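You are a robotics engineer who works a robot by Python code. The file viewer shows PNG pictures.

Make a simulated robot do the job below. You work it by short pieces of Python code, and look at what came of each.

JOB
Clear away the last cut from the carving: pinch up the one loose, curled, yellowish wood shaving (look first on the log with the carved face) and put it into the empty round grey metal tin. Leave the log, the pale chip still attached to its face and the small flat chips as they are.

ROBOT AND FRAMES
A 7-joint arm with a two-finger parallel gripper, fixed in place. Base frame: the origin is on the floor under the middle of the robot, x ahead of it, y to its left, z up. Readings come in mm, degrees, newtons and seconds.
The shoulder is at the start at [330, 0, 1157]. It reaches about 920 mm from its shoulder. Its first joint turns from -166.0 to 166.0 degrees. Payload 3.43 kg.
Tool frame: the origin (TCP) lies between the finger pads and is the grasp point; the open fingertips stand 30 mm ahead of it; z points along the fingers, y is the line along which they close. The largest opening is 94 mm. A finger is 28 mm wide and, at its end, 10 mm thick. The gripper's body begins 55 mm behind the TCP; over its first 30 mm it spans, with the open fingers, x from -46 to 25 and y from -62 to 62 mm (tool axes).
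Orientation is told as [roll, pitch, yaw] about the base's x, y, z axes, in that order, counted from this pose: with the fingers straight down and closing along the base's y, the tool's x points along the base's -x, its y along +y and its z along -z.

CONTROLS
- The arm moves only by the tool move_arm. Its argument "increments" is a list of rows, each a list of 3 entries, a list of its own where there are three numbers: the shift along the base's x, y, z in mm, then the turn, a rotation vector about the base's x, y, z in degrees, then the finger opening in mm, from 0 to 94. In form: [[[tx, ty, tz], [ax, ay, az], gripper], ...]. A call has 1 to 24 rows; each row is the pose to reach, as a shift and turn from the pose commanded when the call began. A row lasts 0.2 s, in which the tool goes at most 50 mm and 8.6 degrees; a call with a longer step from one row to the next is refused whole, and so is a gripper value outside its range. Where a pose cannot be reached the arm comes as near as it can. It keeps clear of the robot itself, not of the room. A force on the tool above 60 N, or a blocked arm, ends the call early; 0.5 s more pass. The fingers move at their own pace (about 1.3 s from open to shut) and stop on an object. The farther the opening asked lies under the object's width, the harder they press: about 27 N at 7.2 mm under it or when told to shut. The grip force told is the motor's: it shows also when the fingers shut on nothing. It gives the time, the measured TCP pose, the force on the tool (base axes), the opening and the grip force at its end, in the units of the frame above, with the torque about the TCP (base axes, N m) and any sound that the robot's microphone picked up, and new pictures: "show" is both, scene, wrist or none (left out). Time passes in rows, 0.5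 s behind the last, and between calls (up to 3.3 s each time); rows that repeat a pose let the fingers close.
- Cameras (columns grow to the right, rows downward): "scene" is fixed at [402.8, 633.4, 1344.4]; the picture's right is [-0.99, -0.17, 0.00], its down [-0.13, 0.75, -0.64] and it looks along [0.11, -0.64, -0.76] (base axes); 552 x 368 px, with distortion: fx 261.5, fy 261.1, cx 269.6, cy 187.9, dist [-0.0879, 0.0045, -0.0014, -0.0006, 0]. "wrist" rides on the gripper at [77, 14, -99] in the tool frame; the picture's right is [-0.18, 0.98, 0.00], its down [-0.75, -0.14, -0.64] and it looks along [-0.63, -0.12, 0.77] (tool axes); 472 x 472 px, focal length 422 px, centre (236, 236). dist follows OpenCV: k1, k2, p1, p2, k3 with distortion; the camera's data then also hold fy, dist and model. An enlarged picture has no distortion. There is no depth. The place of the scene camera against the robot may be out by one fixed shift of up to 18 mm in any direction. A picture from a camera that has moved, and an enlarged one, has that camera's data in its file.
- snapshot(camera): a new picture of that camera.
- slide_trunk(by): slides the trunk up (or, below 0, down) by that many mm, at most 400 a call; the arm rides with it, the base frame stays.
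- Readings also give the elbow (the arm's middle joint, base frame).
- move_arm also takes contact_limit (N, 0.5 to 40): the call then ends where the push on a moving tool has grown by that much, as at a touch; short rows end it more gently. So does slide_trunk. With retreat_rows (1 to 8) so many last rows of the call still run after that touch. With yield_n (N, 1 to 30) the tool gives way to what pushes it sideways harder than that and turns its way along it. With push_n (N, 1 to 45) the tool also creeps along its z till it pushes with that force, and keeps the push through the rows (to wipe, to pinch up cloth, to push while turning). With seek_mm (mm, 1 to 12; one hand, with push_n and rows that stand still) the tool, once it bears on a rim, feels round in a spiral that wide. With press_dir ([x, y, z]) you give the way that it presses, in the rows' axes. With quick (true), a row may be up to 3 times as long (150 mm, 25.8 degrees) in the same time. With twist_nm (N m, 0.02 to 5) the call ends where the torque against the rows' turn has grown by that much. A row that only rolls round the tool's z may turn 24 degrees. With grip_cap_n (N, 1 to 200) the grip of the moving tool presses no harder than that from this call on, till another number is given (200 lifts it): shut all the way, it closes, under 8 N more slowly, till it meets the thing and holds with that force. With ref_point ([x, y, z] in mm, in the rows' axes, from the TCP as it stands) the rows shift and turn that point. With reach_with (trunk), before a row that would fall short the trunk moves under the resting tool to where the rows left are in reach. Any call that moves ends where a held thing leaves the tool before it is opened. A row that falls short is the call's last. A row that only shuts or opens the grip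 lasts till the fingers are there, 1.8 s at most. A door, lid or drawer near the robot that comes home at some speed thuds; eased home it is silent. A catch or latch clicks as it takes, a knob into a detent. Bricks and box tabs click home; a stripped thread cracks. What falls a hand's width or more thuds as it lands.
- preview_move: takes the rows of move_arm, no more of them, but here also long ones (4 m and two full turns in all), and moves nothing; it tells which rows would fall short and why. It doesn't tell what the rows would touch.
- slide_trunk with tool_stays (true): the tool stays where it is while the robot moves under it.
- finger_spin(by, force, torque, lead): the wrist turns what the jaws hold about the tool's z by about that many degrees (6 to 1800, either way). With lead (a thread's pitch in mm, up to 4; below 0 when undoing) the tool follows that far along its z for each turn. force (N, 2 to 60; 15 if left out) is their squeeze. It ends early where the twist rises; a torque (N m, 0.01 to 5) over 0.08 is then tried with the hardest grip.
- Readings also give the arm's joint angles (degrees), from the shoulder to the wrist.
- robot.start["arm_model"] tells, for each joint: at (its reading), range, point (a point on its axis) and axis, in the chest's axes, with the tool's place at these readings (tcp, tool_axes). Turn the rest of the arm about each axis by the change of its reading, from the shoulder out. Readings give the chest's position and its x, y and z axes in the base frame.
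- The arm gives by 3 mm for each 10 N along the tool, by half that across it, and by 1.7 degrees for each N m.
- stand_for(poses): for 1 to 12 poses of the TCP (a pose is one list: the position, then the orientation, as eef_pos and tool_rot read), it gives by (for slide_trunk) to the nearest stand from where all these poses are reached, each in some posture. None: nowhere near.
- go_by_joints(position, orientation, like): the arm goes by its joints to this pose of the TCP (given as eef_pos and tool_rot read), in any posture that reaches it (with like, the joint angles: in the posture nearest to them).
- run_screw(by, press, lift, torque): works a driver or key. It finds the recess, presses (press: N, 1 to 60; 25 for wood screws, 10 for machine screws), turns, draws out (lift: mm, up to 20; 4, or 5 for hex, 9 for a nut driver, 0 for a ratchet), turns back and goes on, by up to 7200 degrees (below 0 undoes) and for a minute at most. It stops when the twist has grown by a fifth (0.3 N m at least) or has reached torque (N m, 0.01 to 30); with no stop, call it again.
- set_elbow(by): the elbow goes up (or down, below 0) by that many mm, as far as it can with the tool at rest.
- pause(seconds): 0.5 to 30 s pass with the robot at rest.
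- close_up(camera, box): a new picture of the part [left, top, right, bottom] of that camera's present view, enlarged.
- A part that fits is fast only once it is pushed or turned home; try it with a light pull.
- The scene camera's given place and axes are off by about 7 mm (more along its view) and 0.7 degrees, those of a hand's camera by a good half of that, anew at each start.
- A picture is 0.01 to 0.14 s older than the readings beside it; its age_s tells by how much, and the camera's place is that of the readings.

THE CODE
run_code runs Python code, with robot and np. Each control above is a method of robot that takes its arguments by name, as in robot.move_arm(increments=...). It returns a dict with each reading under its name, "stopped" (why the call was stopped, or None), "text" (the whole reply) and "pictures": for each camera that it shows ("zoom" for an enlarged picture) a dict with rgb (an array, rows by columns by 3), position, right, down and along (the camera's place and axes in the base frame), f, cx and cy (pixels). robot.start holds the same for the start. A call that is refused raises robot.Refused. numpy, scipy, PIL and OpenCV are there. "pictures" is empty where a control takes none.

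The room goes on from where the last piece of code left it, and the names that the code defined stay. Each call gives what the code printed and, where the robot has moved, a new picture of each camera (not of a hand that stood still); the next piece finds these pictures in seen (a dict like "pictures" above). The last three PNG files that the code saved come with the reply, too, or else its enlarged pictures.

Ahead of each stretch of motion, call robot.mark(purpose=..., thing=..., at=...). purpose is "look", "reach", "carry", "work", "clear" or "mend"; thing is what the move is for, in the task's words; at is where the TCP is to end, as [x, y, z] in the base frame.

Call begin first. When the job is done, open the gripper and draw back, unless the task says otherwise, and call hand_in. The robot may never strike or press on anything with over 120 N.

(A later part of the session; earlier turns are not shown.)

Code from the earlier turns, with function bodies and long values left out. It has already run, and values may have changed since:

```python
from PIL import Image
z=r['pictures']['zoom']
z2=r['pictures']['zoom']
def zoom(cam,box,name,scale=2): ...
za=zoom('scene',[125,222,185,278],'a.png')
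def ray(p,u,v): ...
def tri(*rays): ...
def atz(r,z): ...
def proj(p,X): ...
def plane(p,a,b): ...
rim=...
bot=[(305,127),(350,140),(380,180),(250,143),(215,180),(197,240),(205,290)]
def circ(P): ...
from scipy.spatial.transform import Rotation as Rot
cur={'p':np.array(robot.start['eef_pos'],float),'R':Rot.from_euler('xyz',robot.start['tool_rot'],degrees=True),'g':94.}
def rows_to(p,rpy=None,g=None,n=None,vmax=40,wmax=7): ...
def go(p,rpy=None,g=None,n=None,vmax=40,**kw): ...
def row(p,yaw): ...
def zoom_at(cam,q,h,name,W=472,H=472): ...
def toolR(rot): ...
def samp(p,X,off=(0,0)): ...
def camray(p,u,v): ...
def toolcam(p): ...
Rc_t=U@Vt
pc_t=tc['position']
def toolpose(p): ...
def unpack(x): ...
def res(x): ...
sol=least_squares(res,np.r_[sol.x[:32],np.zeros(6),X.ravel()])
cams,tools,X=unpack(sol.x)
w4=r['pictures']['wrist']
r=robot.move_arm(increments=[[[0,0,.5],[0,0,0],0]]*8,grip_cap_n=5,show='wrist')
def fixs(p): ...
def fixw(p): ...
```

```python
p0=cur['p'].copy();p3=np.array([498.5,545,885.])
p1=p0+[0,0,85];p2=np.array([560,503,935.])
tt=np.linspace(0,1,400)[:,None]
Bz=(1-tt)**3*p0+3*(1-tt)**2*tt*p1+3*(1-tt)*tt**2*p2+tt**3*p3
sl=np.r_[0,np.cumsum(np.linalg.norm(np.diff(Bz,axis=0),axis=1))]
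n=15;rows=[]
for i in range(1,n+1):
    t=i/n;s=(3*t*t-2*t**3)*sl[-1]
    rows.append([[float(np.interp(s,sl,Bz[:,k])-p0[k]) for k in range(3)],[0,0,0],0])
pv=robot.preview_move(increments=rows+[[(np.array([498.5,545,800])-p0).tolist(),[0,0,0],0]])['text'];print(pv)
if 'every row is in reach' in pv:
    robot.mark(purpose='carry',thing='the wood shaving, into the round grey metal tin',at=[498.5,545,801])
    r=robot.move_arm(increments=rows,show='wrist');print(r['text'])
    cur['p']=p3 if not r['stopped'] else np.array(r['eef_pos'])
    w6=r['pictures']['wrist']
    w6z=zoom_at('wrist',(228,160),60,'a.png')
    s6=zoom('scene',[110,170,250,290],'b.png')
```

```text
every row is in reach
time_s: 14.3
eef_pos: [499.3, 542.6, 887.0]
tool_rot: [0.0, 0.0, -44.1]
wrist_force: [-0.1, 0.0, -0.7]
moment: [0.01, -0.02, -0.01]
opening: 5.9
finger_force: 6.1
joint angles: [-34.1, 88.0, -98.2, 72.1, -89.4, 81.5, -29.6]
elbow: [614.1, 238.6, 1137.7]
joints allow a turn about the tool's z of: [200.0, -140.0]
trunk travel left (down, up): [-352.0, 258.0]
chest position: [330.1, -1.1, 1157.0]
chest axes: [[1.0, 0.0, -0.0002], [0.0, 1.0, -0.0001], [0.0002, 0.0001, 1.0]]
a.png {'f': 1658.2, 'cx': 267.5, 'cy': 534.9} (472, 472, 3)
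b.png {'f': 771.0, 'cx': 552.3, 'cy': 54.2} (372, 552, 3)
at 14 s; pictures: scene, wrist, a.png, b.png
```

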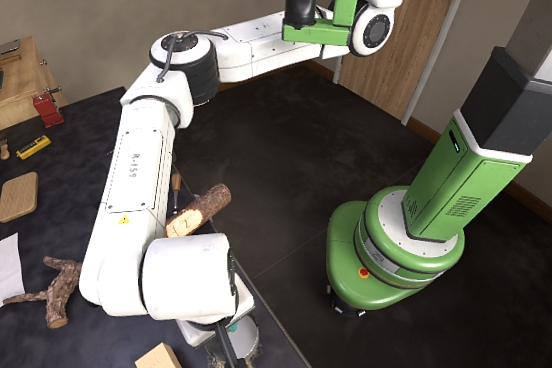

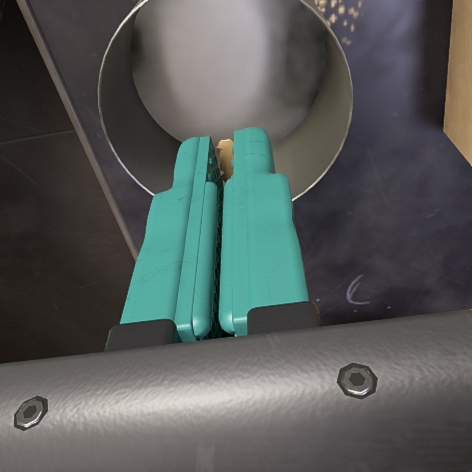

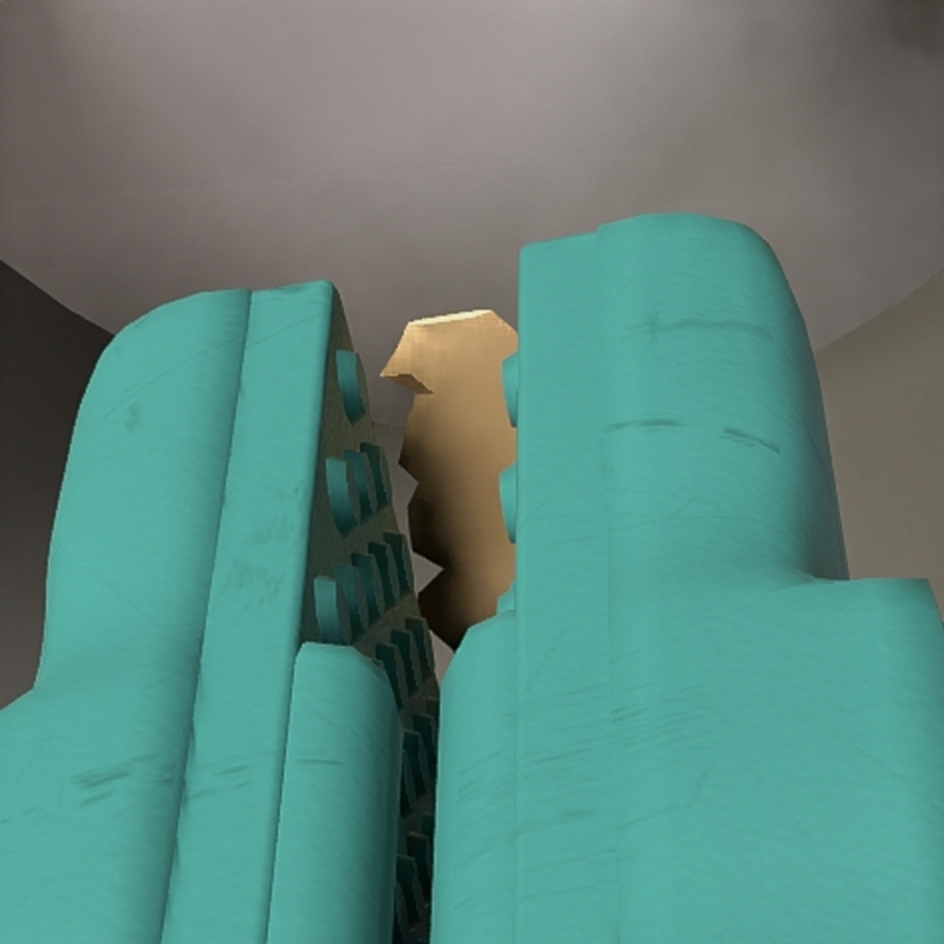

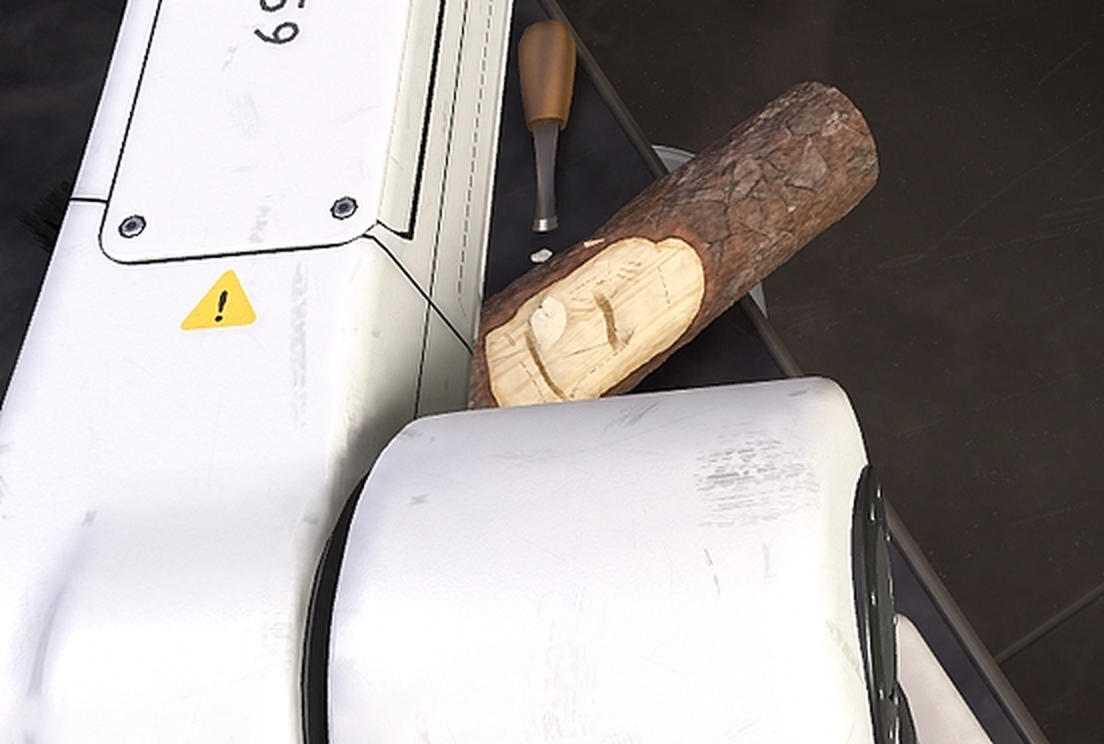

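```python
rimw=[(141,1),(110,41),(98,90),(107,137),(130,173),(152,194),(296,198),(327,171),(348,132),(352,98),(340,47),(305,3)]
botw=[(137,18),(131,55),(140,95),(160,124),(178,139),(275,137),(305,110),(324,70),(326,40)]
for zz in (800,810,815,820,830): print(zz,circ([atz(ray(fixw(w6),*q),zz) for q in rimw]),circ([atz(ray(fixs(z2),*q),zz) for q in rim]))
for zz in (760,765,770,775): print(zz,circ([atz(ray(fixw(w6),*q),zz) for q in botw]),circ([atz(ray(fixs(z2),*q),zz) for q in bot]))
```

```text
800 (array([501.89, 536.33]), np.float64(55.82178717059695), np.float64(0.3403022261586619)) (array([501.06, 542.06]), np.float64(51.20691997091955), np.float64(0.3109302775045299))
810 (array([499.42, 540.28]), np.float64(52.677513605274044), np.float64(0.32113402413282266)) (array([499.43, 543.63]), np.float64(50.24515849333272), np.float64(0.30509042688886356))
815 (array([498.18, 542.25]), np.float64(51.10537682261174), np.float64(0.3115499231198824)) (array([498.62, 544.41]), np.float64(49.764277754540586), np.float64(0.30217050158105535))
820 (array([496.94, 544.23]), np.float64(49.53324003994763), np.float64(0.3019658221069642)) (array([497.8 , 545.19]), np.float64(49.283397015747184), np.float64(0.2992505762732028))
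830 (array([494.46, 548.18]), np.float64(46.38896647463581), np.float64(0.2827976200811183)) (array([496.17, 546.75]), np.float64(48.321635538166056), np.float64(0.2934107256575402))
760 (array([496.65, 544.49]), np.float64(48.53288119084267), np.float64(0.7967706746050739)) (array([499.17, 545.06]), np.float64(48.72784935396926), np.float64(0.3023179311801672))
765 (array([495.76, 545.92]), np.float64(47.417361081566646), np.float64(0.7784570346936811)) (array([498.43, 545.76]), np.float64(48.30222544436735), np.float64(0.2996772700076666))
770 (array([494.87, 547.34]), np.float64(46.301840972300106), np.float64(0.760143394782181)) (array([497.69, 546.46]), np.float64(47.87660153476983), np.float64(0.2970366088351746))
775 (array([493.98, 548.77]), np.float64(45.18632086303343), np.float64(0.7418297548707339)) (array([496.95, 547.16]), np.float64(47.45097762517375), np.float64(0.2943959476626673))
at 14 s; pictures: none, as the robot has not moved
```

```python
robot.mark(purpose='carry',thing='the wood shaving, into the round grey metal tin',at=[497.5,545,799])
r=go([497.5,545,799],n=8,show='wrist')
w7z=zoom_at('wrist',(228,160),60,'a.png')
```

```text
time_s: 14.9
eef_pos: [497.8, 544.2, 878.7]
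tool_rot: [0.0, 0.0, -44.1]
wrist_force: [0.5, 0.1, 0.2]
moment: [0.01, -0.04, 0.03]
opening: 0.0
finger_force: 14.4
joint angles: [-34.3, 87.4, -98.5, 71.9, -89.8, 81.0, -29.6]
elbow: [615.0, 238.7, 1134.0]
joints allow a turn about the tool's z of: [200.0, -140.0]
trunk travel left (down, up): [-352.0, 258.0]
chest position: [330.2, -1.1, 1157.0]
chest axes: [[1.0, 0.0, -0.0002], [0.0, 1.0, -0.0002], [0.0002, 0.0002, 1.0]]
heard: thud
stopped in row 2: the held thing left the tool; the commanded pose is now the measured one
a.png {'f': 1658.2, 'cx': 267.5, 'cy': 534.9} (472, 472, 3)
at 15 s; pictures: scene, wrist, a.png
```

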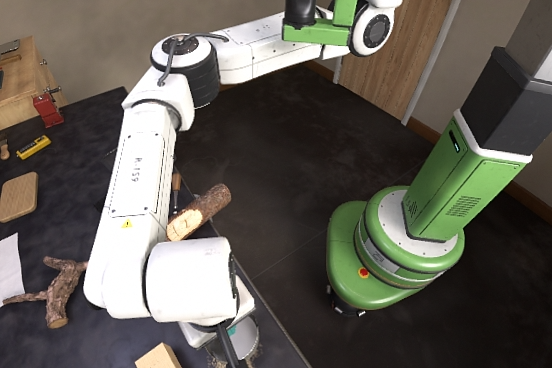

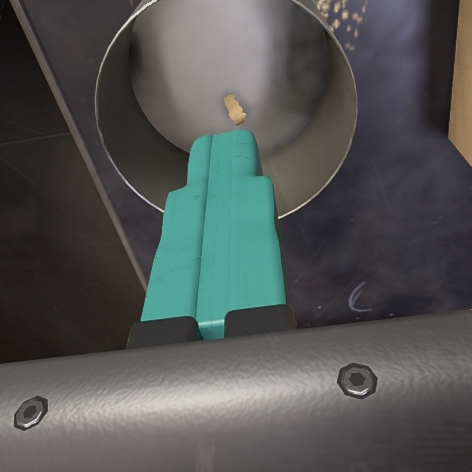

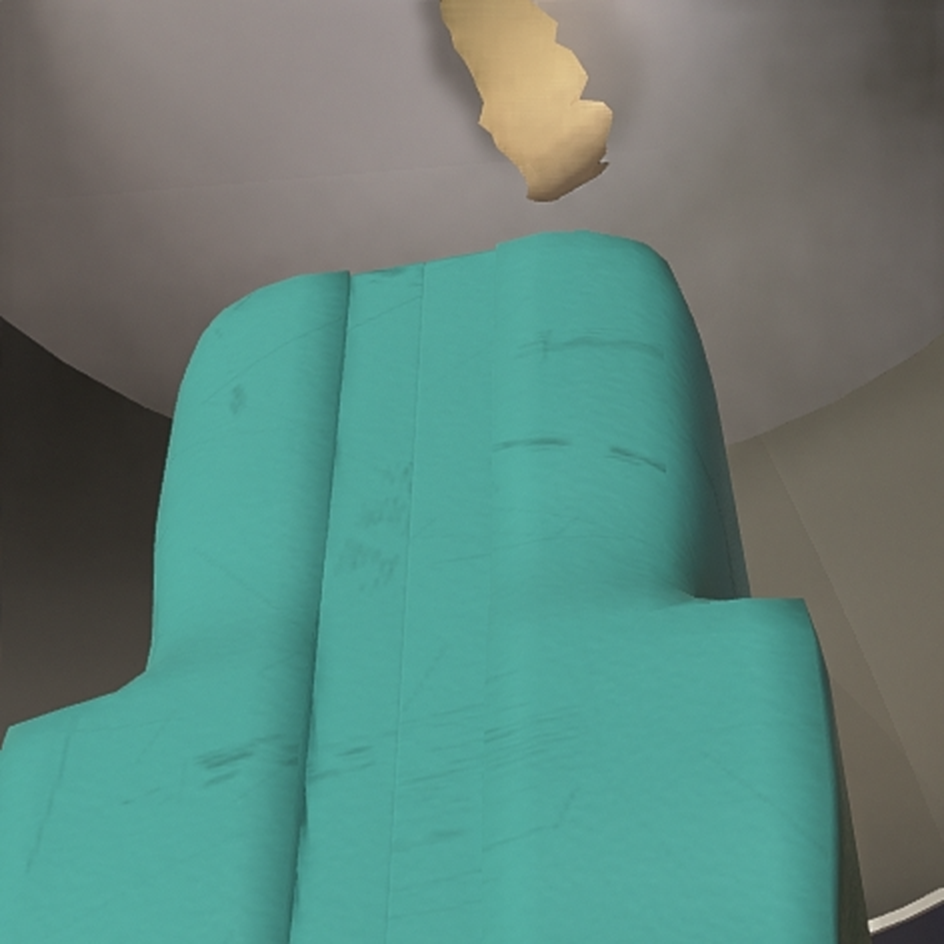

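```python
w8=zoom_at('wrist',(235,108),40,'a.png')
for q in ((228,95),(240,124)):
    Xq=atz(ray(fixw(seen['wrist']),*q),763);print(Xq,np.linalg.norm(Xq[:2]-[497.5,545]))
s8=zoom('scene',[190,300,280,368],'b.png')
```

```text
a.png {'f': 2487.4, 'cx': 241.9, 'cy': 991.2} (472, 472, 3)
[501.68 537.58 763.  ] 8.517620982868655
[515.64 528.28 763.  ] 24.66365361015022
b.png {'f': 1265.4, 'cx': 453.0, 'cy': -553.7} (372, 552, 3)
at 15 s; pictures: a.png, b.png
```

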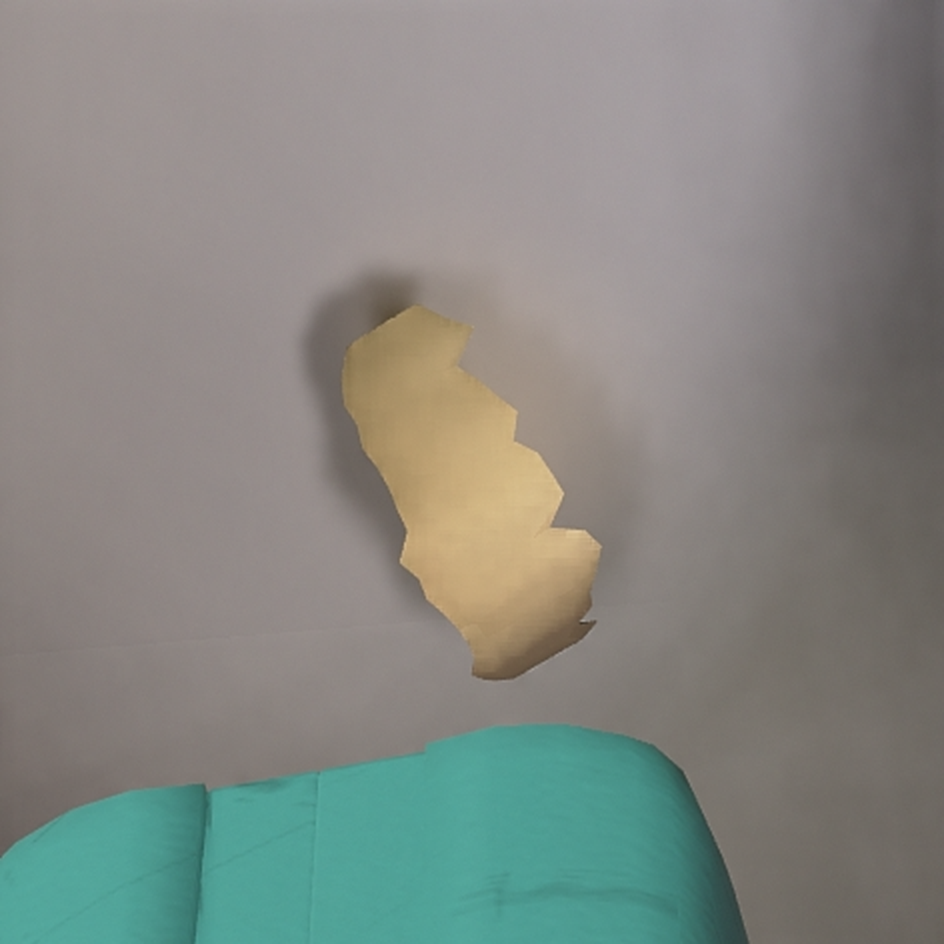

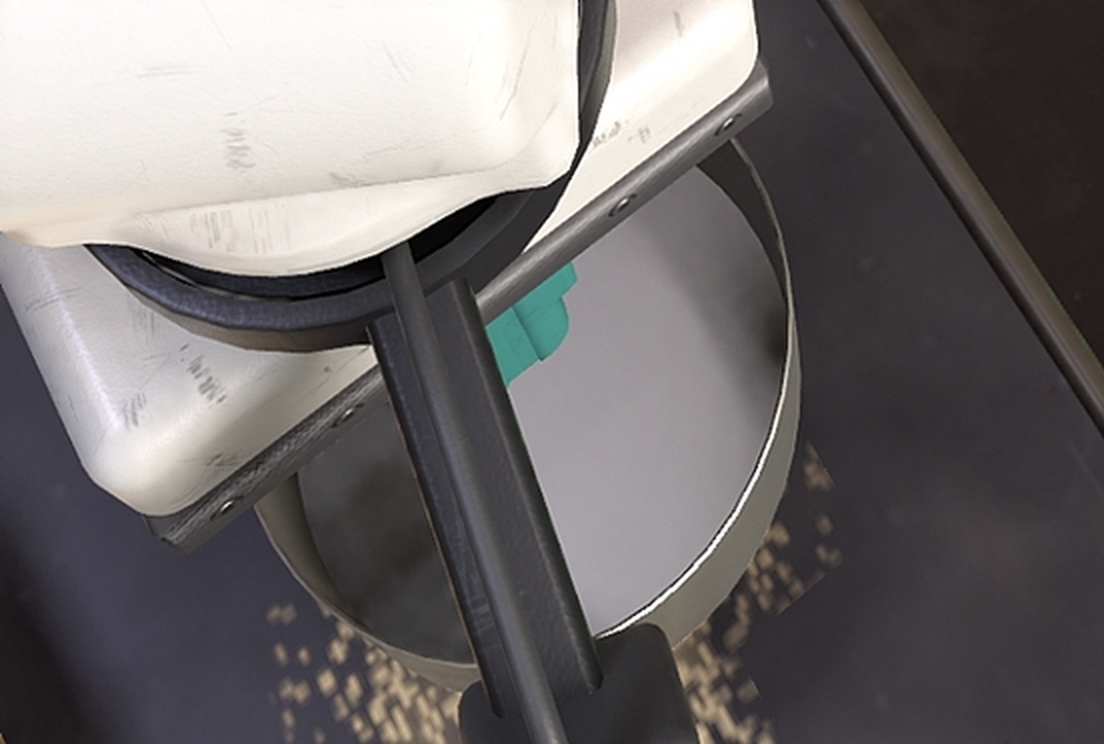

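```python
robot.mark(purpose='clear',thing='the round grey metal tin with the shaving',at=[600,340,1020])
r=go([600,340,1020],g=94)
f1=zoom('scene',[110,170,250,290],'a.png')
f2=zoom('scene',[170,280,290,368],'b.png')
Image.fromarray(np.vstack([np.hstack([z['rgb'],f1['rgb']]),np.hstack([z2['rgb'],f2['rgb']])])).save('c.png')
```

```text
time_s: 17.8
eef_pos: [600.7, 339.5, 1021.7]
tool_rot: [-0.1, 0.1, -44.1]
wrist_force: [-0.8, -0.1, 0.3]
moment: [0.01, -0.01, -0.01]
opening: 94.0
finger_force: 0.1
joint angles: [2.2, 100.2, -88.3, 104.1, -79.6, 89.2, -33.9]
elbow: [697.7, 22.3, 1224.4]
joints allow a turn about the tool's z of: [210.0, -140.0]
trunk travel left (down, up): [-352.0, 258.0]
chest position: [330.1, -1.2, 1157.0]
chest axes: [[1.0, 0.0, -0.0002], [0.0, 1.0, -0.0001], [0.0002, 0.0001, 1.0]]
a.png {'f': 771.0, 'cx': 552.3, 'cy': 54.2} (372, 552, 3)
b.png {'f': 983.3, 'cx': 434.6, 'cy': -351.6} (372, 552, 3)
at 18 s; pictures: scene, wrist, a.png, b.png, c.png
```

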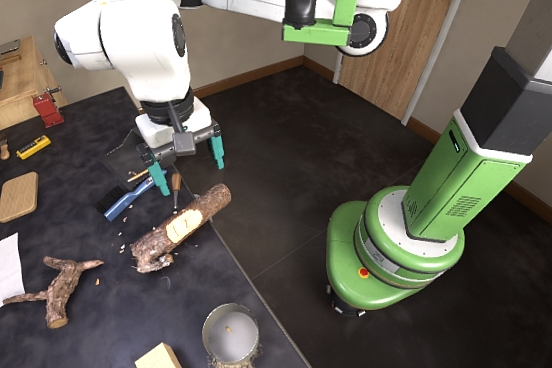

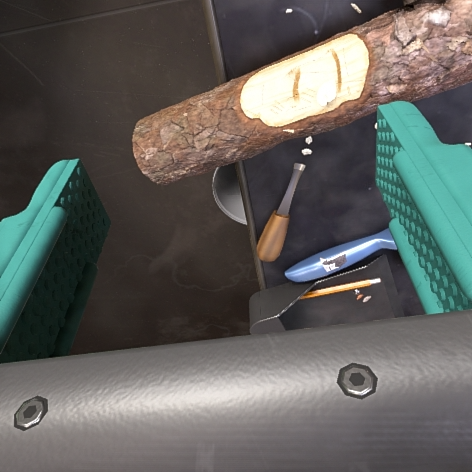

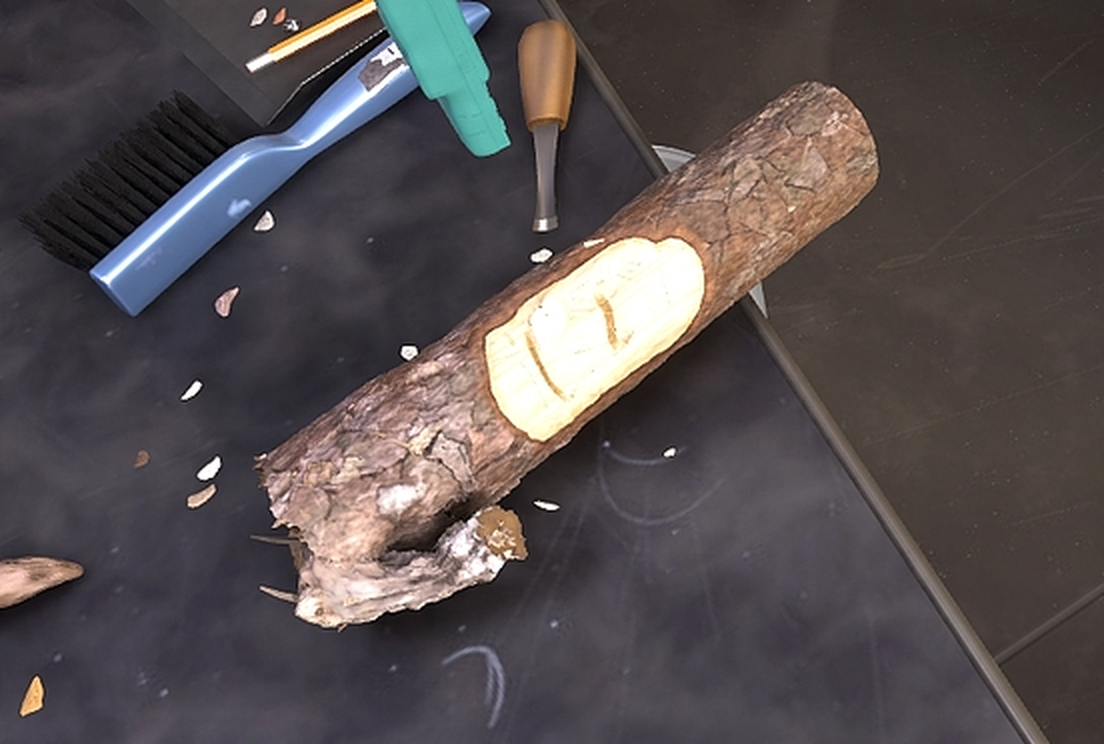

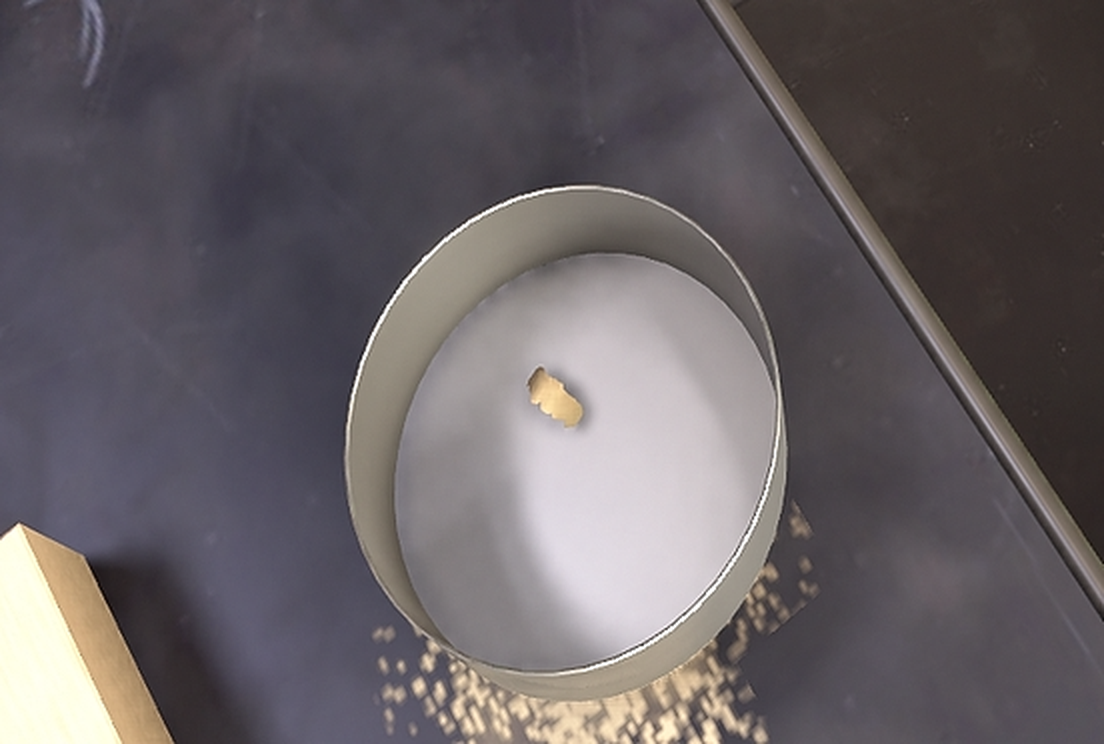

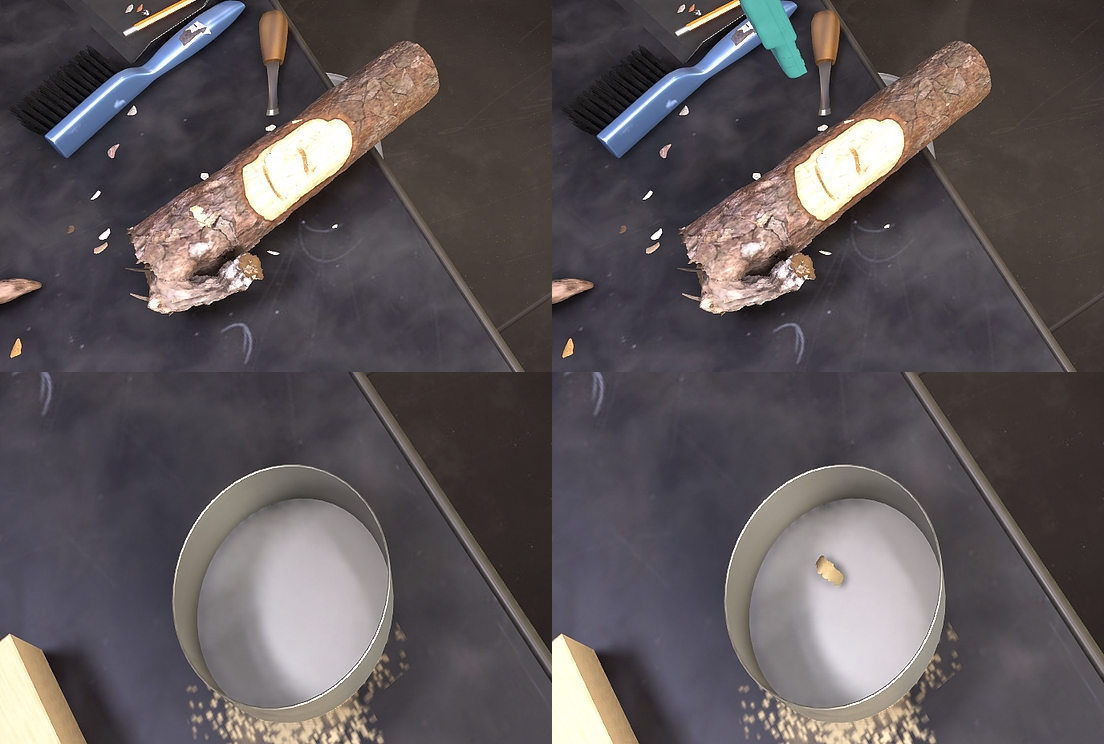

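Request:
hand_in()

```text
Handed in.
```

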